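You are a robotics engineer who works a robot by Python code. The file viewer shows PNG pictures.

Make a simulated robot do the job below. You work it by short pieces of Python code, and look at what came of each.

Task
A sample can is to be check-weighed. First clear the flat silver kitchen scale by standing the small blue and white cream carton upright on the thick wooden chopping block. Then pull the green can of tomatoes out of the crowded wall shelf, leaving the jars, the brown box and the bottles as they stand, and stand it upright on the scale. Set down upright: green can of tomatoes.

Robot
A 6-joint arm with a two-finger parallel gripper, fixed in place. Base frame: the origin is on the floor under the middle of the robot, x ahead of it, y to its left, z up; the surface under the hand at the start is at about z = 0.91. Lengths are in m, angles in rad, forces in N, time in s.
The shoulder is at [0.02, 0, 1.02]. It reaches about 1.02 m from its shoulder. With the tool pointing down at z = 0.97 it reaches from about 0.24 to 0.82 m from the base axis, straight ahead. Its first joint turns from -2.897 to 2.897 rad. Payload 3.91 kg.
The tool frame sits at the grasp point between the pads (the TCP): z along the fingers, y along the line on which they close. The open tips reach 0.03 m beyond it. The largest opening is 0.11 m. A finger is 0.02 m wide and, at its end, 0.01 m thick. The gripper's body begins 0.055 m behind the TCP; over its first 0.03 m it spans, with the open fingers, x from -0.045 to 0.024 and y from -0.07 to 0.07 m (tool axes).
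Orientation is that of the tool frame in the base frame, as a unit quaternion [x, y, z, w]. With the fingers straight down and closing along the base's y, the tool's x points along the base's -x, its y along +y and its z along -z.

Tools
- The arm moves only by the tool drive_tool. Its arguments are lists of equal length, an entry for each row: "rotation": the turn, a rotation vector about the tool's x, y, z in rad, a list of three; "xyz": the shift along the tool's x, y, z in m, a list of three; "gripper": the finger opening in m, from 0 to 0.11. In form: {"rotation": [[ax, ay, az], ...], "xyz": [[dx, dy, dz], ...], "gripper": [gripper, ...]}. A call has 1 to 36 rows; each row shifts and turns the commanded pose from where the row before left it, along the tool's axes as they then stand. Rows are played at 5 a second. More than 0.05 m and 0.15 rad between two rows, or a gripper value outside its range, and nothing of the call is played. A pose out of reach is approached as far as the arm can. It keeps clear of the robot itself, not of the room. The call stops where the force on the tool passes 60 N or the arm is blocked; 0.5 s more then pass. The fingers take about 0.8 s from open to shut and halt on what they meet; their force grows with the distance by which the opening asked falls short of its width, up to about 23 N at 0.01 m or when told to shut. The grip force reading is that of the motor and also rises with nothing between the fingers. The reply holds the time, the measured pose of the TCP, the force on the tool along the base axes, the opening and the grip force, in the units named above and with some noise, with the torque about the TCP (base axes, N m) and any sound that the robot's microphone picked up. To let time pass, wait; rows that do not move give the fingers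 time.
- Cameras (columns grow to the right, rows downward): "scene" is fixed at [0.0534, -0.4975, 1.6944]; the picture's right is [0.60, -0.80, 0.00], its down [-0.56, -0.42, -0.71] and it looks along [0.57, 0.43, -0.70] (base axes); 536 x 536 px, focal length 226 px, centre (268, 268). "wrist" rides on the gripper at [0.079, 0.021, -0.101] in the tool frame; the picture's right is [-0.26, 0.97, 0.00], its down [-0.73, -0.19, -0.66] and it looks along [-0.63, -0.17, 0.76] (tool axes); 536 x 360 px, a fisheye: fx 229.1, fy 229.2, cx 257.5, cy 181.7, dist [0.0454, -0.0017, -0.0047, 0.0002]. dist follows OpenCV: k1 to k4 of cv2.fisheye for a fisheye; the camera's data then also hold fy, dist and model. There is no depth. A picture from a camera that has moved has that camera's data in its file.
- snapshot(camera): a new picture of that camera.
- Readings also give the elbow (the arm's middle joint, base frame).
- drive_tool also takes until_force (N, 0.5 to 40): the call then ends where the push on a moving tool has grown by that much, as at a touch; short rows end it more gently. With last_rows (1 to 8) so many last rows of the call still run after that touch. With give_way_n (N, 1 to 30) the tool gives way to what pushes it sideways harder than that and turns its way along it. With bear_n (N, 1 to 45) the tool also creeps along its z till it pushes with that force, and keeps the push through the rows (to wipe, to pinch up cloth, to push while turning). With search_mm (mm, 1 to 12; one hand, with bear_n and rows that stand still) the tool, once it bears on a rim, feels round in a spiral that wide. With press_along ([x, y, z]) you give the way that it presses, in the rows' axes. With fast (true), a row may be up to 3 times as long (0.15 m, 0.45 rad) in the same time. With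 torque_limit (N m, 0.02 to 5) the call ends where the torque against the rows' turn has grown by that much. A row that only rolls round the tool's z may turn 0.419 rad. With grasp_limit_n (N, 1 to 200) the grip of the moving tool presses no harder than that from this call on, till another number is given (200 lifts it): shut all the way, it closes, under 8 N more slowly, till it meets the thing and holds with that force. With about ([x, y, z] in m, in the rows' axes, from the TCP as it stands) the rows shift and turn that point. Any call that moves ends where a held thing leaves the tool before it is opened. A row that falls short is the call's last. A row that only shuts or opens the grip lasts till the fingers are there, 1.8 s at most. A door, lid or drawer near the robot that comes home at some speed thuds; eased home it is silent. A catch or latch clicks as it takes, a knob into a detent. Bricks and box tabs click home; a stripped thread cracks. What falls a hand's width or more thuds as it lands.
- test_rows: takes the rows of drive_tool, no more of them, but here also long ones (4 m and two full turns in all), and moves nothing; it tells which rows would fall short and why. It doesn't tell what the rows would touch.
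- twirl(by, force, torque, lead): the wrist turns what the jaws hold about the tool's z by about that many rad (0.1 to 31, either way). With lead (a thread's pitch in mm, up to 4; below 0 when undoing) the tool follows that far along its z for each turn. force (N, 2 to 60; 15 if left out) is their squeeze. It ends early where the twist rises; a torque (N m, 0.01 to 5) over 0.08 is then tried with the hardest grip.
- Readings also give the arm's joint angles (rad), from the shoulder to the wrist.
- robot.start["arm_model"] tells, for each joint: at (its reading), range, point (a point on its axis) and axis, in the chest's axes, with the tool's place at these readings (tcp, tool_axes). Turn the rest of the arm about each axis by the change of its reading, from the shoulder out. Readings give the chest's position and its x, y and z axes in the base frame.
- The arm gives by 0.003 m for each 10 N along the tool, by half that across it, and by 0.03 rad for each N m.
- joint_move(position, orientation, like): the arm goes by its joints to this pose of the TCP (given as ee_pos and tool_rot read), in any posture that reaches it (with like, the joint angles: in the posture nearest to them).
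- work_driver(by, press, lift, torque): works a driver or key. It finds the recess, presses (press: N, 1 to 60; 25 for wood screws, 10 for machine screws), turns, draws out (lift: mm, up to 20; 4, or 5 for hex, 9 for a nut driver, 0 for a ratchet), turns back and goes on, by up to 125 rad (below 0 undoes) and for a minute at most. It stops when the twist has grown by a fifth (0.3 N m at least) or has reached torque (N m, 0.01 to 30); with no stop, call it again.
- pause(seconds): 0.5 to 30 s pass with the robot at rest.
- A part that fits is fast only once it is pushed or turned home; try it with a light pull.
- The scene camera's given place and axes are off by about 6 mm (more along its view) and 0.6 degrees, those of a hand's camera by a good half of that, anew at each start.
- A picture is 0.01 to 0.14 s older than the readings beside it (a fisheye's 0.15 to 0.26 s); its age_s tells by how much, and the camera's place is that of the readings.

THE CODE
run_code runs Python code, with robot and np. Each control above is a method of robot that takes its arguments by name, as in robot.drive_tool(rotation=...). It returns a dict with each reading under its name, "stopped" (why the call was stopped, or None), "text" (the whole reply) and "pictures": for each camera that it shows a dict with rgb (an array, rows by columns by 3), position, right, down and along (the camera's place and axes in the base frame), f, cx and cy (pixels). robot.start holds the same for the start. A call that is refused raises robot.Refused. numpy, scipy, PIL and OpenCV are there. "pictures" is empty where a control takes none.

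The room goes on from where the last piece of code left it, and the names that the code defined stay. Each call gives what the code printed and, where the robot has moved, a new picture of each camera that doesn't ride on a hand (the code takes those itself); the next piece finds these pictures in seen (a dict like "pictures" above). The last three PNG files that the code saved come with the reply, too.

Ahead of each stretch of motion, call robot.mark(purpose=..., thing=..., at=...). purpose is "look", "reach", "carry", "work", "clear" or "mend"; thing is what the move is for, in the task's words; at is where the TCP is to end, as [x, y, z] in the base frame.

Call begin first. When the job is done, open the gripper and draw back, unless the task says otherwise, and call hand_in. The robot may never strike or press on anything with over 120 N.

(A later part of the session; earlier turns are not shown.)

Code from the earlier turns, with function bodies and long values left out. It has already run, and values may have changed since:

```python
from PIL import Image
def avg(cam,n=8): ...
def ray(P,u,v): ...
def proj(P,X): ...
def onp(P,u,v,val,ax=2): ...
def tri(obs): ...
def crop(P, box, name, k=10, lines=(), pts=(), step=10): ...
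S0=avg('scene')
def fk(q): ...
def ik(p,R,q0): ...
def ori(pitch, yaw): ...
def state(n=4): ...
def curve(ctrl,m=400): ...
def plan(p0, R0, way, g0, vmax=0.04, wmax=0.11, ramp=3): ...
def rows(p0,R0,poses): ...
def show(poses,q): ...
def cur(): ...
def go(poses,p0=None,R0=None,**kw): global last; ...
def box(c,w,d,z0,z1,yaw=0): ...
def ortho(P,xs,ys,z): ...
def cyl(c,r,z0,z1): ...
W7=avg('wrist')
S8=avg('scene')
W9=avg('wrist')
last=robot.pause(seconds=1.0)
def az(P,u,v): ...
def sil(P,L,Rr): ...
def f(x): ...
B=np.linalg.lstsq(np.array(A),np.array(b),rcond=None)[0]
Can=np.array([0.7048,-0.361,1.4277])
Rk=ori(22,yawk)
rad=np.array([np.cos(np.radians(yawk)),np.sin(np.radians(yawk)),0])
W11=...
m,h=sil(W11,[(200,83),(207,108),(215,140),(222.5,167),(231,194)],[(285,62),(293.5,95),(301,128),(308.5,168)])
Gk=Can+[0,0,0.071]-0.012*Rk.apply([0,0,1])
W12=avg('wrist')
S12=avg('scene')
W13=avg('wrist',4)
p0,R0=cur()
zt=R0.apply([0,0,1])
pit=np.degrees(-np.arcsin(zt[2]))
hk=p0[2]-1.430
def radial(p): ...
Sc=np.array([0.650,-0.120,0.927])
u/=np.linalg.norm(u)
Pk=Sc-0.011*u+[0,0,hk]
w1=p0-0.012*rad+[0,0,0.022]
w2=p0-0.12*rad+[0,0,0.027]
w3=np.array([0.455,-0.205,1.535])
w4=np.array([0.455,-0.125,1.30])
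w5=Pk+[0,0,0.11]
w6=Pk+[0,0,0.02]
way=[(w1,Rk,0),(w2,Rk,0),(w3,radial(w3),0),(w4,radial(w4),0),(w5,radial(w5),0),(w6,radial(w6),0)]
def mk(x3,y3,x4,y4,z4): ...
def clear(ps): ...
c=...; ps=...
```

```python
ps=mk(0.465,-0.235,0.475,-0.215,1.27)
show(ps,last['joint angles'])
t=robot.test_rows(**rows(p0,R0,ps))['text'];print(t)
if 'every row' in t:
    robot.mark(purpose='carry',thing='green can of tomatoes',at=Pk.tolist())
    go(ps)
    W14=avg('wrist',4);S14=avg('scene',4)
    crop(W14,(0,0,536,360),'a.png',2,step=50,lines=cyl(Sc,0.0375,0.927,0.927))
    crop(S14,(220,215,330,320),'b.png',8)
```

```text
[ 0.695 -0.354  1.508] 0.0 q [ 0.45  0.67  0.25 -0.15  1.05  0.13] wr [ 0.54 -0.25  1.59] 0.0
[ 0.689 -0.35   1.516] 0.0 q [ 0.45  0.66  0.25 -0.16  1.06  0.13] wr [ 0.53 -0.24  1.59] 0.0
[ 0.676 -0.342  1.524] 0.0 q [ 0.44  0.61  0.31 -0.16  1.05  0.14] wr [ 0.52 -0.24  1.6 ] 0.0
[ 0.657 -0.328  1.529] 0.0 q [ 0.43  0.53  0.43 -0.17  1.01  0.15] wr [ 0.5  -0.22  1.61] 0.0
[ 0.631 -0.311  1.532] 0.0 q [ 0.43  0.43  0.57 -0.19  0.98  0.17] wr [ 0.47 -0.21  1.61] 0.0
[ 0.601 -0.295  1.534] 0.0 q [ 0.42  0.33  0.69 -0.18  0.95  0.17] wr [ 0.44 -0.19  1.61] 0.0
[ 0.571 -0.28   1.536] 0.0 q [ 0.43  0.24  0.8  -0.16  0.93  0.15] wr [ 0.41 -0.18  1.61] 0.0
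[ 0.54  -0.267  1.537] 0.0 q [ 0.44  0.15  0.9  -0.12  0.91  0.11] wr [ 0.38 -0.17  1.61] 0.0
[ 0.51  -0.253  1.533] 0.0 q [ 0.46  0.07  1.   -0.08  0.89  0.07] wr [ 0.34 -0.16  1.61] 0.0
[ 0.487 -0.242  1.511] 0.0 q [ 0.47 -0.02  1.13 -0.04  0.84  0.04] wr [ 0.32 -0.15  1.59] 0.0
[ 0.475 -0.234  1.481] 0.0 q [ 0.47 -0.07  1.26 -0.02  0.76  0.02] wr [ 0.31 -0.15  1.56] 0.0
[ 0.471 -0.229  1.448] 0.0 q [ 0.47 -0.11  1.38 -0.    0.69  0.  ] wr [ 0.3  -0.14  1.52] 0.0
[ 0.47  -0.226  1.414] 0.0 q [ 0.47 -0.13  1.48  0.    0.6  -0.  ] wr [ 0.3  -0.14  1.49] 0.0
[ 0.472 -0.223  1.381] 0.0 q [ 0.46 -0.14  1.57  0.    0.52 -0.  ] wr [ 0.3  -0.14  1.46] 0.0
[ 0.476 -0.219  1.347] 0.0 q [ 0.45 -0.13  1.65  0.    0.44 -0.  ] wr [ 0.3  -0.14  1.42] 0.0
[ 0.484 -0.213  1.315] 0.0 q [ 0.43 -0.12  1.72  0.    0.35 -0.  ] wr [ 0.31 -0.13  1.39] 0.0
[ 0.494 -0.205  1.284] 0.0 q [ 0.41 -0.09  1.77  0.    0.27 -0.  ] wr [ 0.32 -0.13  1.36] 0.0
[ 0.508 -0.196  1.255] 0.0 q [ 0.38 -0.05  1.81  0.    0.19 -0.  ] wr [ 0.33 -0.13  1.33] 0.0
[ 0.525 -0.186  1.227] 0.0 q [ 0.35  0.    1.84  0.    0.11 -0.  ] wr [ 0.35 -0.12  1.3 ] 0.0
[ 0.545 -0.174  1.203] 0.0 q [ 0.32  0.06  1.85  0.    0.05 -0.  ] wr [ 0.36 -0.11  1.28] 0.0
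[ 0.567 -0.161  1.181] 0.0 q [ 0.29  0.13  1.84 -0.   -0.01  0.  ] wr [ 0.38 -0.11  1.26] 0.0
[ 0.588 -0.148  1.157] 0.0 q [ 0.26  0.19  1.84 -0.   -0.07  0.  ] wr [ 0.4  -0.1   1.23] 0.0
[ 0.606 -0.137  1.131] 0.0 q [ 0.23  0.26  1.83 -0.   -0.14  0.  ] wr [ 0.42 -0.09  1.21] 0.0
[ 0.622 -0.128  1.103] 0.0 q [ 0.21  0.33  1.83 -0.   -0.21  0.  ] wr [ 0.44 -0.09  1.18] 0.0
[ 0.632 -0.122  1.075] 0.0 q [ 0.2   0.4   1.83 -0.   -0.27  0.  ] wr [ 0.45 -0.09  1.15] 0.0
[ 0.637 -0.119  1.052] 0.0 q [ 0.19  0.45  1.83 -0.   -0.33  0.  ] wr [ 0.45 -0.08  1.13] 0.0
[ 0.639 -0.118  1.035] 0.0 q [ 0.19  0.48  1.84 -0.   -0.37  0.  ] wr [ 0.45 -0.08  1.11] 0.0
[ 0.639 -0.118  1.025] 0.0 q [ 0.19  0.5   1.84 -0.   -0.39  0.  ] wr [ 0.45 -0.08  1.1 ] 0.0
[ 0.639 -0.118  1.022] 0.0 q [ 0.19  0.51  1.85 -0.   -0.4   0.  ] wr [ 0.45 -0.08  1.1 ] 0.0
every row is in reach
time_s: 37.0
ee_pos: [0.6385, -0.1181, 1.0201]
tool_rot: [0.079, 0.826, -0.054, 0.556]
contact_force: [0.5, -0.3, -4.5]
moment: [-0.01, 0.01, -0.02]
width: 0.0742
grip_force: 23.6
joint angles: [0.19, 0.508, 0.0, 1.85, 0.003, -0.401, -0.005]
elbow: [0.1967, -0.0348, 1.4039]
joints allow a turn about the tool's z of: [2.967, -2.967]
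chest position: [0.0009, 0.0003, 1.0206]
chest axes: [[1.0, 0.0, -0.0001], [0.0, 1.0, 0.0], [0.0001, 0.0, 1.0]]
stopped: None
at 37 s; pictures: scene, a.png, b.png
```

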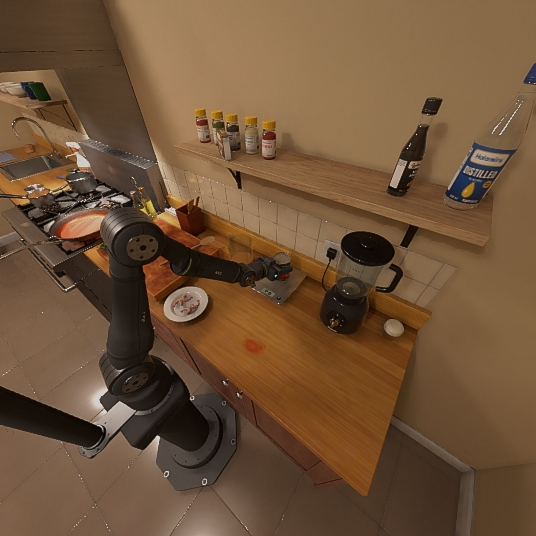

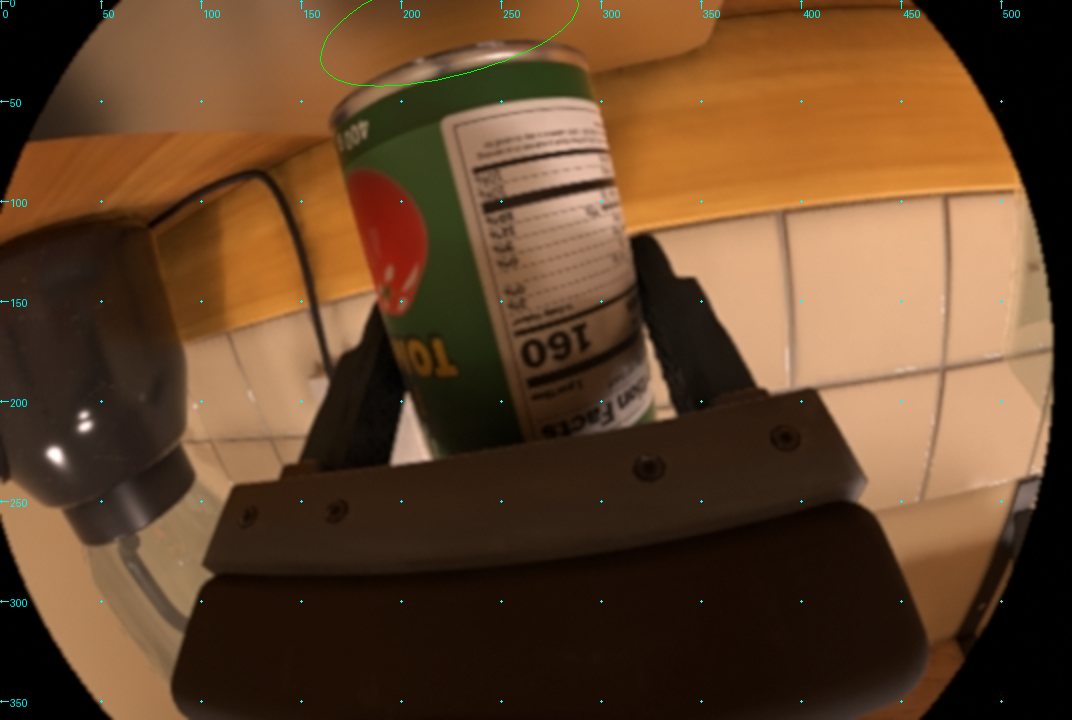

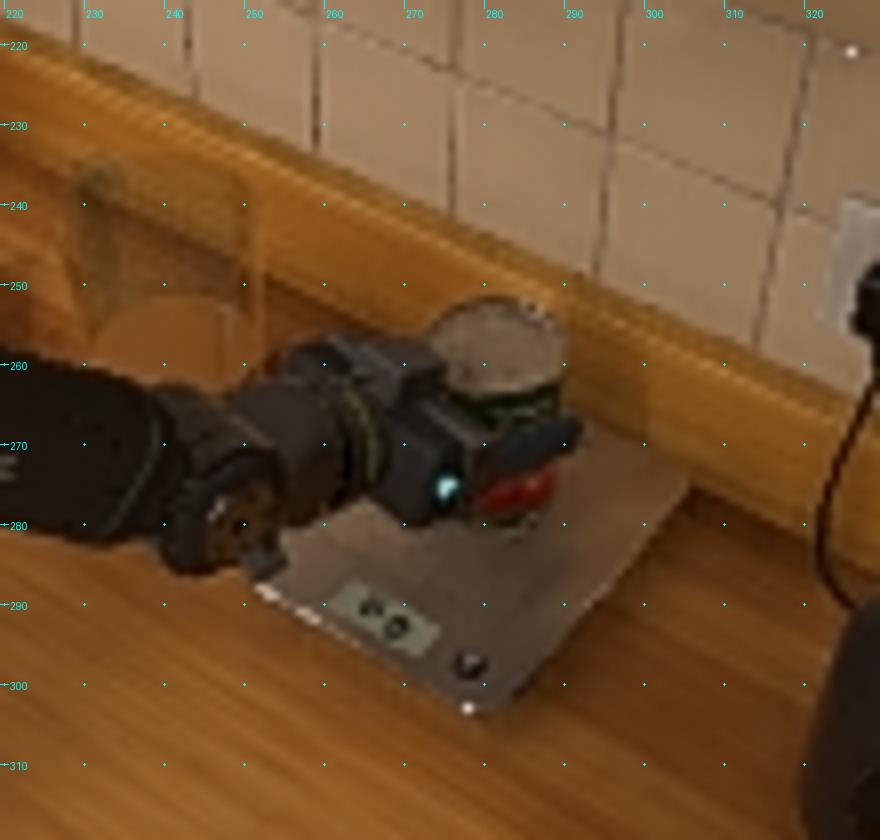

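```python
p0,R0=cur()
ps=[(p0+[0,0,-0.0035*i],R0,0) for i in range(1,10)]
e=ps[-1][0]+[0,0,-0.0015]; ps+=[(e,R0,0)]*3
go(ps,until_force=4.0,last_rows=3)
W15=avg('wrist',4);S15=avg('scene',4)
crop(W15,(0,0,536,360),'a.png',2,step=50,lines=cyl(Sc,0.0375,0.927,0.927))
crop(S15,(220,215,330,320),'b.png',8)
```

```text
time_s: 39.7
ee_pos: [0.6372, -0.1206, 1.0013]
tool_rot: [0.079, 0.825, -0.052, 0.557]
contact_force: [-0.5, 0.2, 1.4]
mean force: [-0.29, -0.82, 0.39]
moment: [0.15, 0.03, 0.0]
width: 0.0742
grip_force: 22.9
joint angles: [0.192, 0.546, 0.0, 1.857, -0.005, -0.449, 0.005]
elbow: [0.2054, -0.0379, 1.3958]
joints allow a turn about the tool's z of: [2.967, -2.967]
a touch in row 8; it went on from row 10
chest position: [0.0008, 0.0003, 1.0206]
chest axes: [[1.0, 0.0, 0.0], [0.0, 1.0, 0.0], [0.0, 0.0, 1.0]]
stopped: None
at 40 s; pictures: scene, a.png, b.png
```

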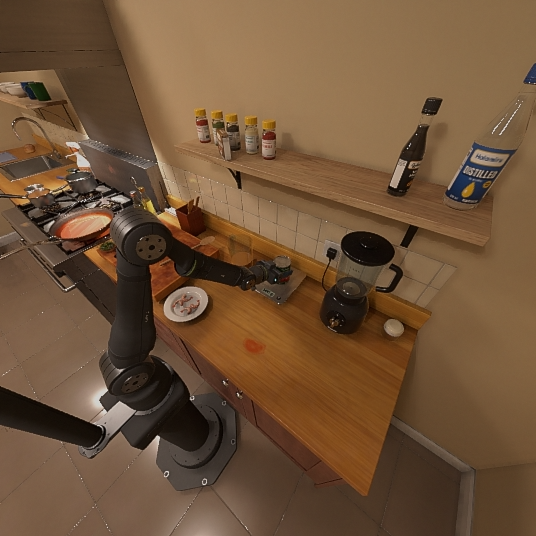

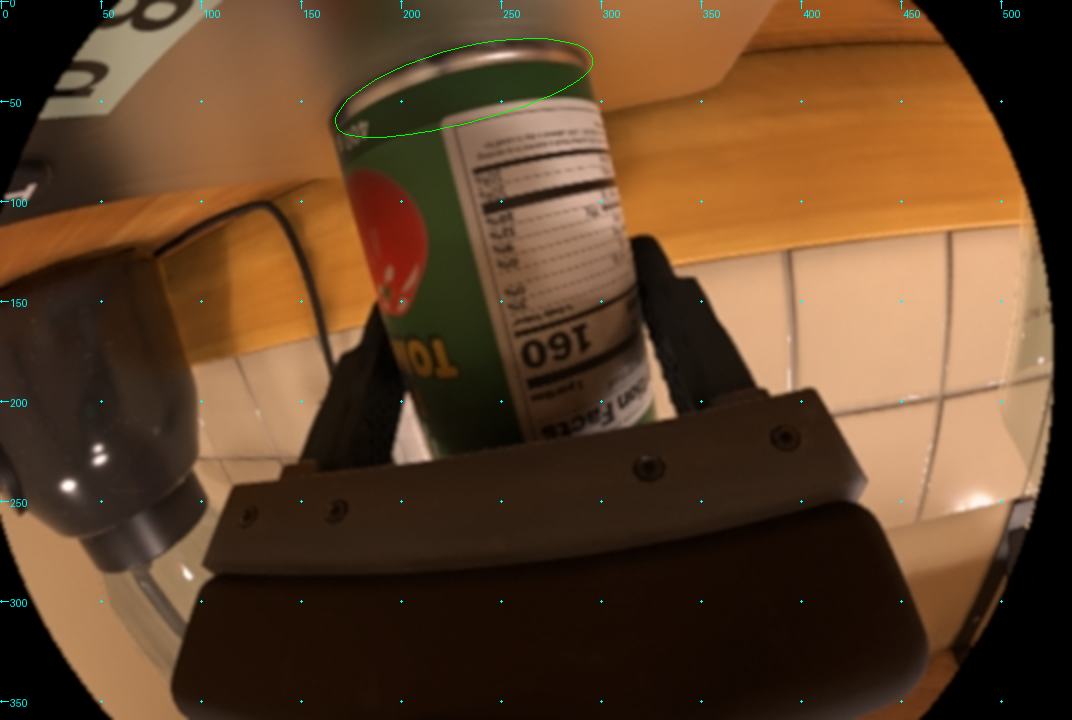

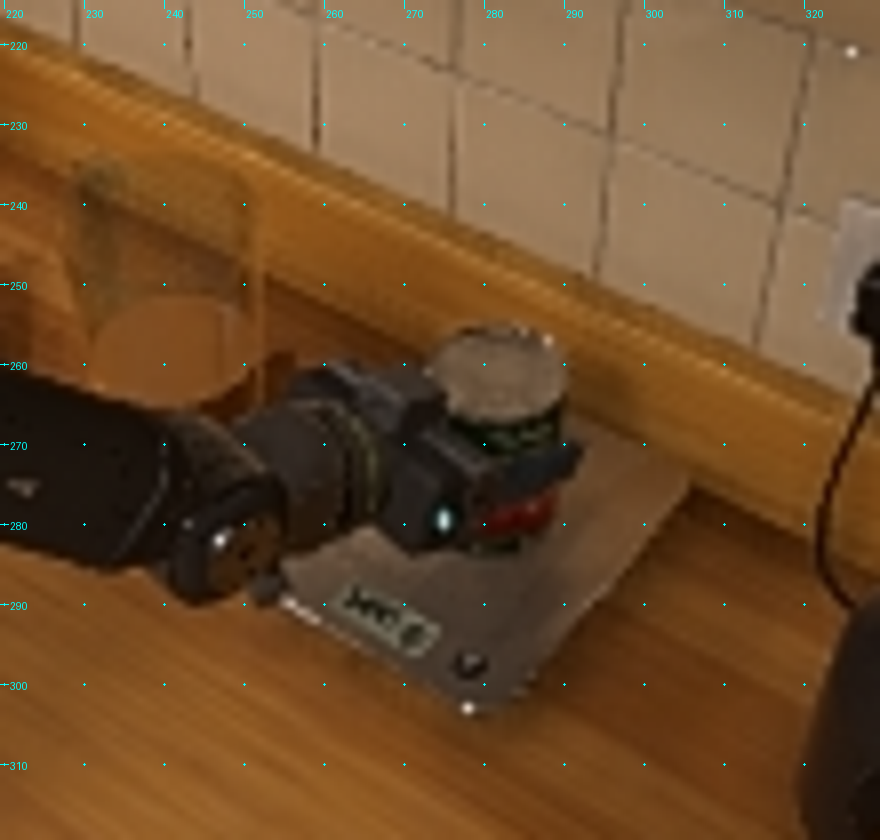

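```python
p0,R0=cur(); zt=R0.apply([0,0,1]); pe=p0-0.135*zt+[0,0,0.045]
ps=[(p0,R0,0.11)]+plan(p0,R0,[(p0-0.08*zt,R0,0.11),(pe,R0,0.11)],0.11,vmax=0.03,ramp=2.5)
t=robot.test_rows(**rows(p0,R0,ps))['text'];print(t)
if 'every row' in t:
    robot.mark(purpose='clear',thing='green can of tomatoes',at=pe.tolist())
    go(ps)
    W16=avg('wrist',4);S16=avg('scene',8)
    crop(W16,(0,0,536,360),'a.png',2,step=50)
    Image.fromarray(np.vstack([P['rgb'][60:350,70:536] for P in(S0,S16)])).resize((466*3,580*3),Image.LANCZOS).save('b.png')
    Image.fromarray(np.hstack([S8['rgb'][200:310,95:225],S16['rgb'][215:325,205:335]])).resize((260*6,110*6),Image.BICUBIC).save('c.png')
```

```text
every row is in reach
time_s: 43.2
ee_pos: [0.5134, -0.0974, 1.0949]
tool_rot: [0.079, 0.825, -0.054, 0.556]
contact_force: [1.5, 0.1, 0.4]
moment: [0.01, 0.01, 0.01]
width: 0.1094
grip_force: 0.1
joint angles: [0.197, 0.106, 0.0, 2.124, -0.021, -0.272, 0.017]
elbow: [0.0327, -0.0037, 1.4403]
joints allow a turn about the tool's z of: [2.967, -2.967]
chest position: [0.0008, 0.0003, 1.0206]
chest axes: [[1.0, 0.0, 0.0], [0.0, 1.0, 0.0], [0.0, 0.0, 1.0]]
stopped: None
at 43 s; pictures: scene, a.png, b.png, c.png
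```

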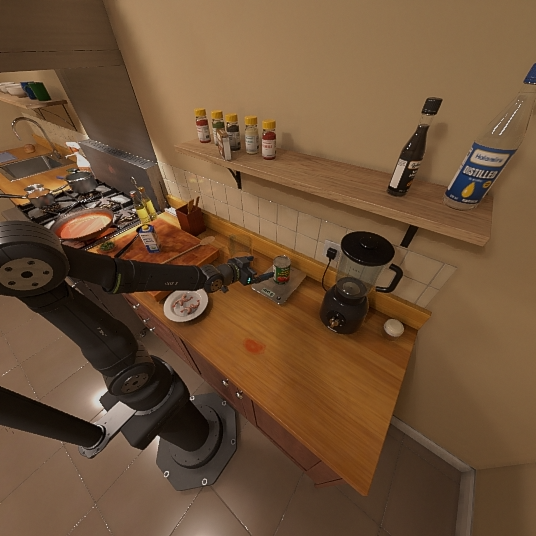

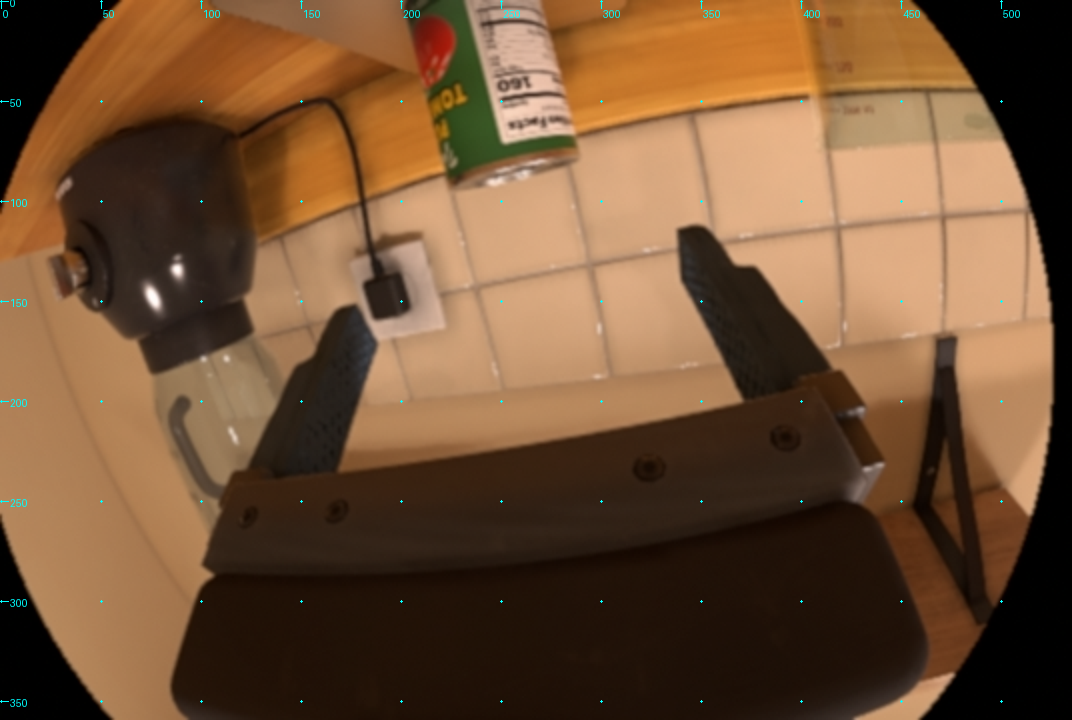

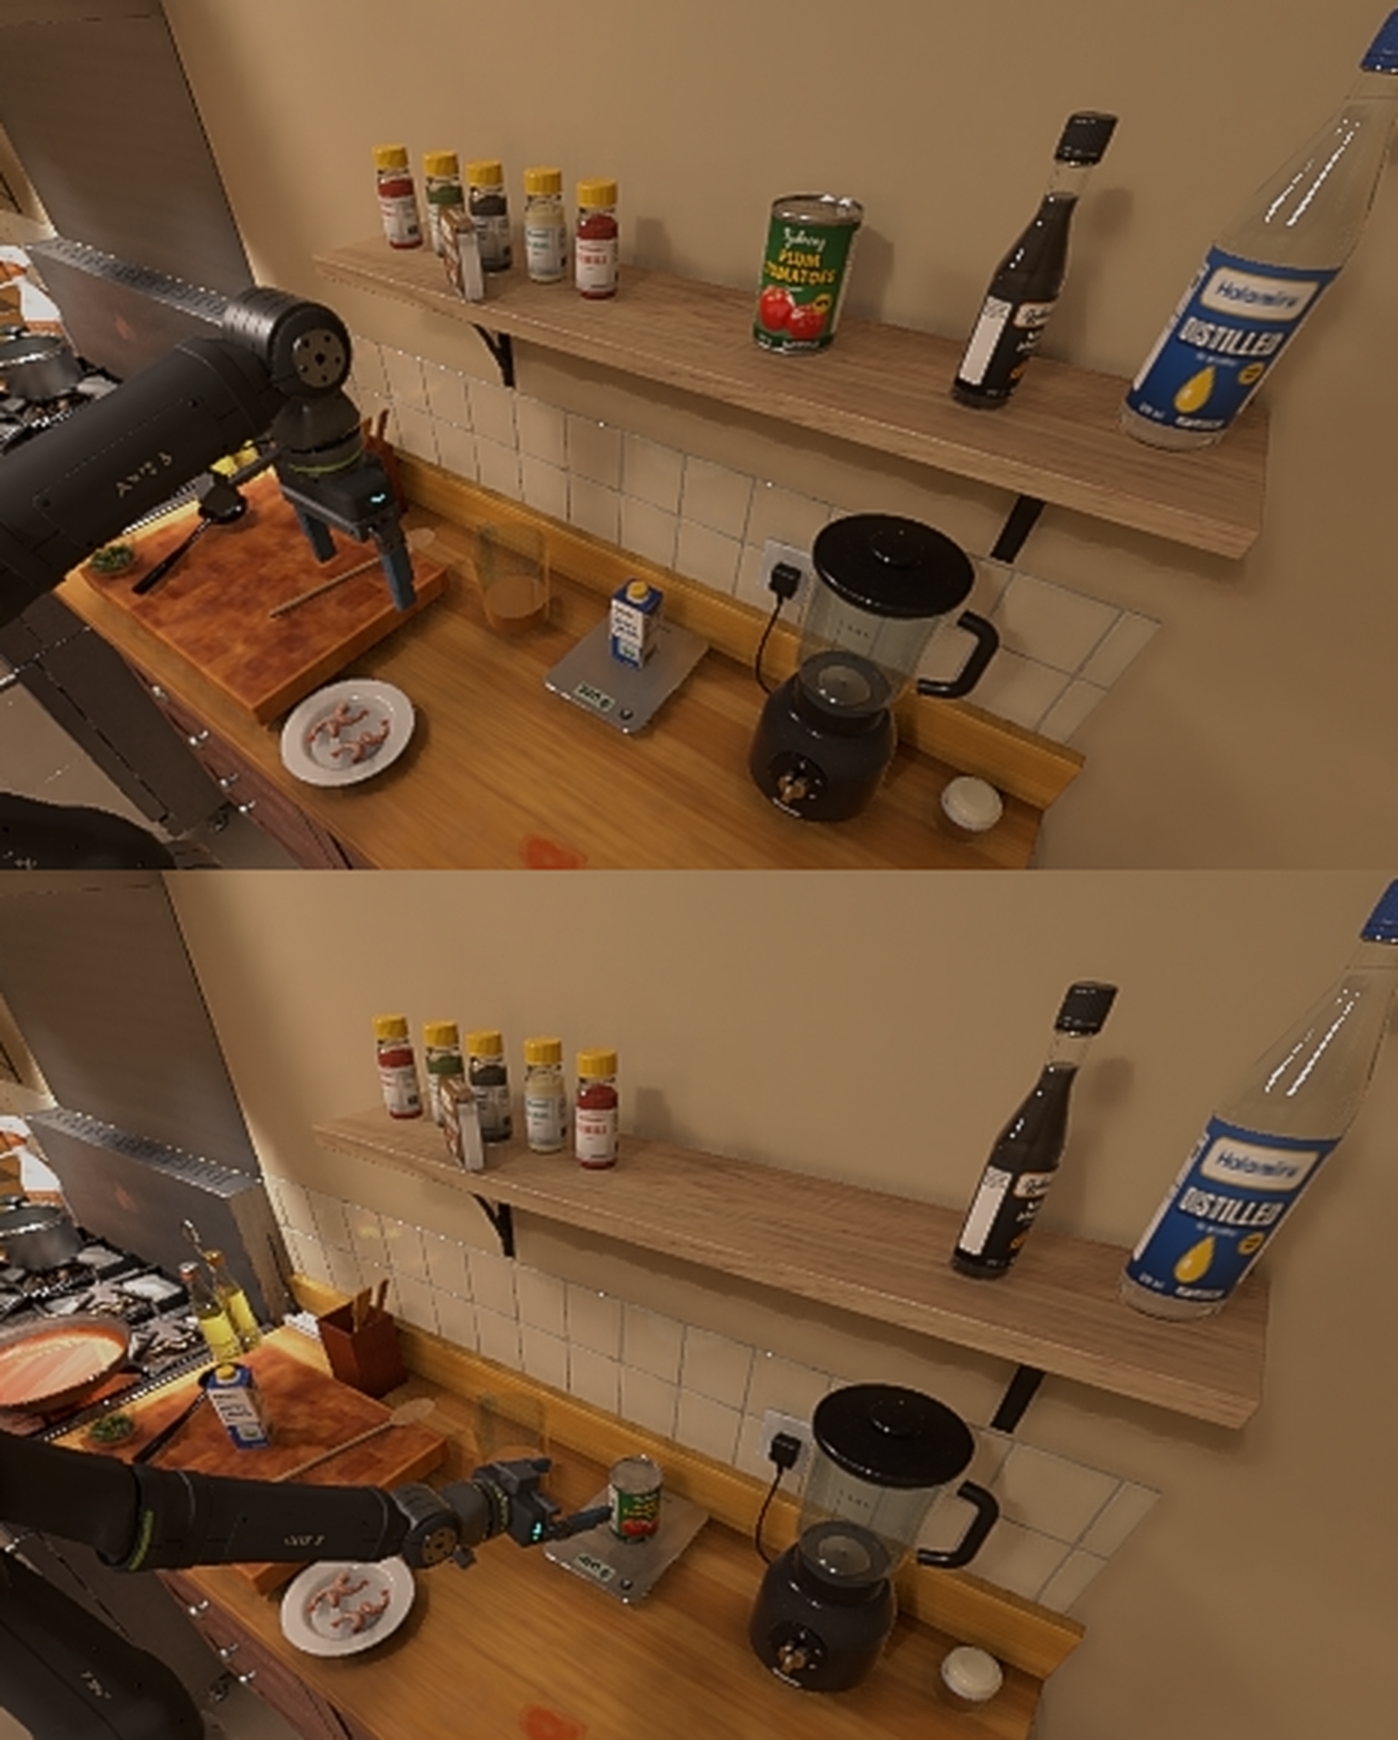

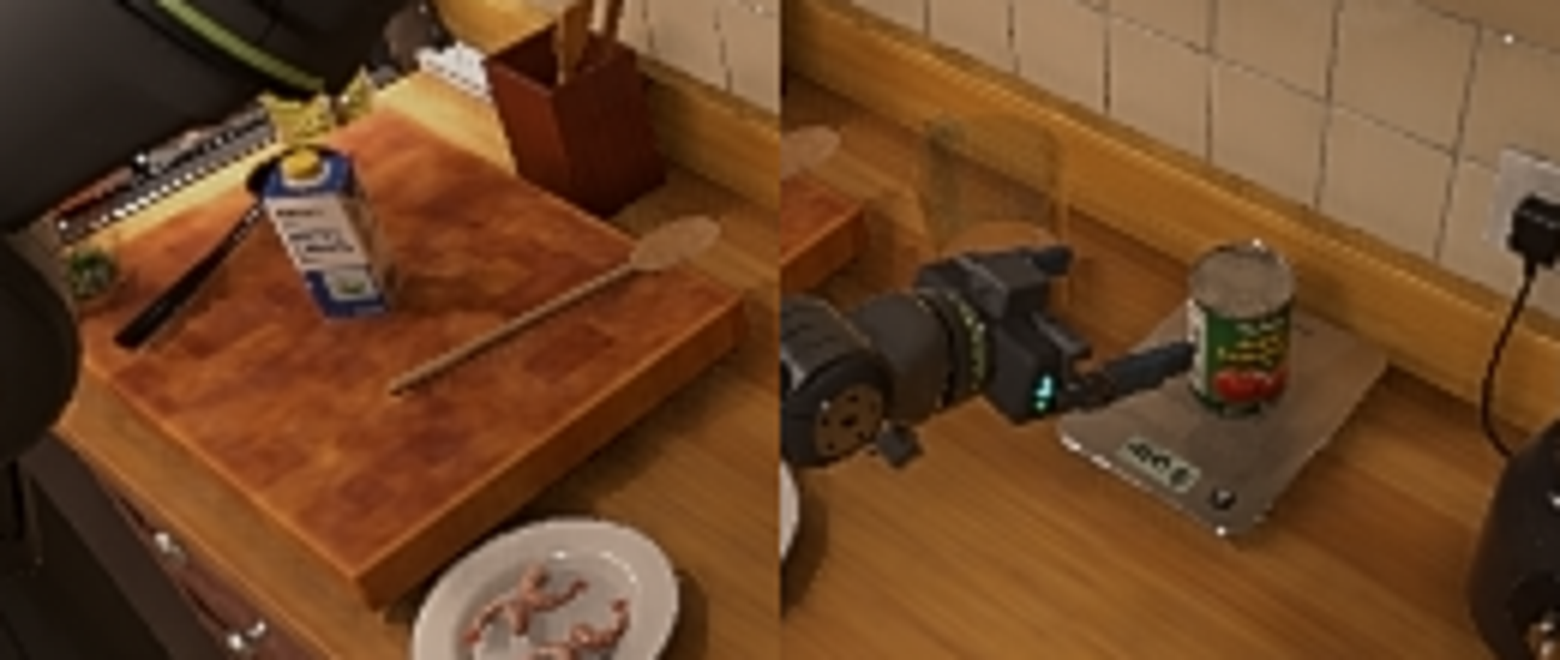

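Request:
hand_in()

```text
Handed in.
```

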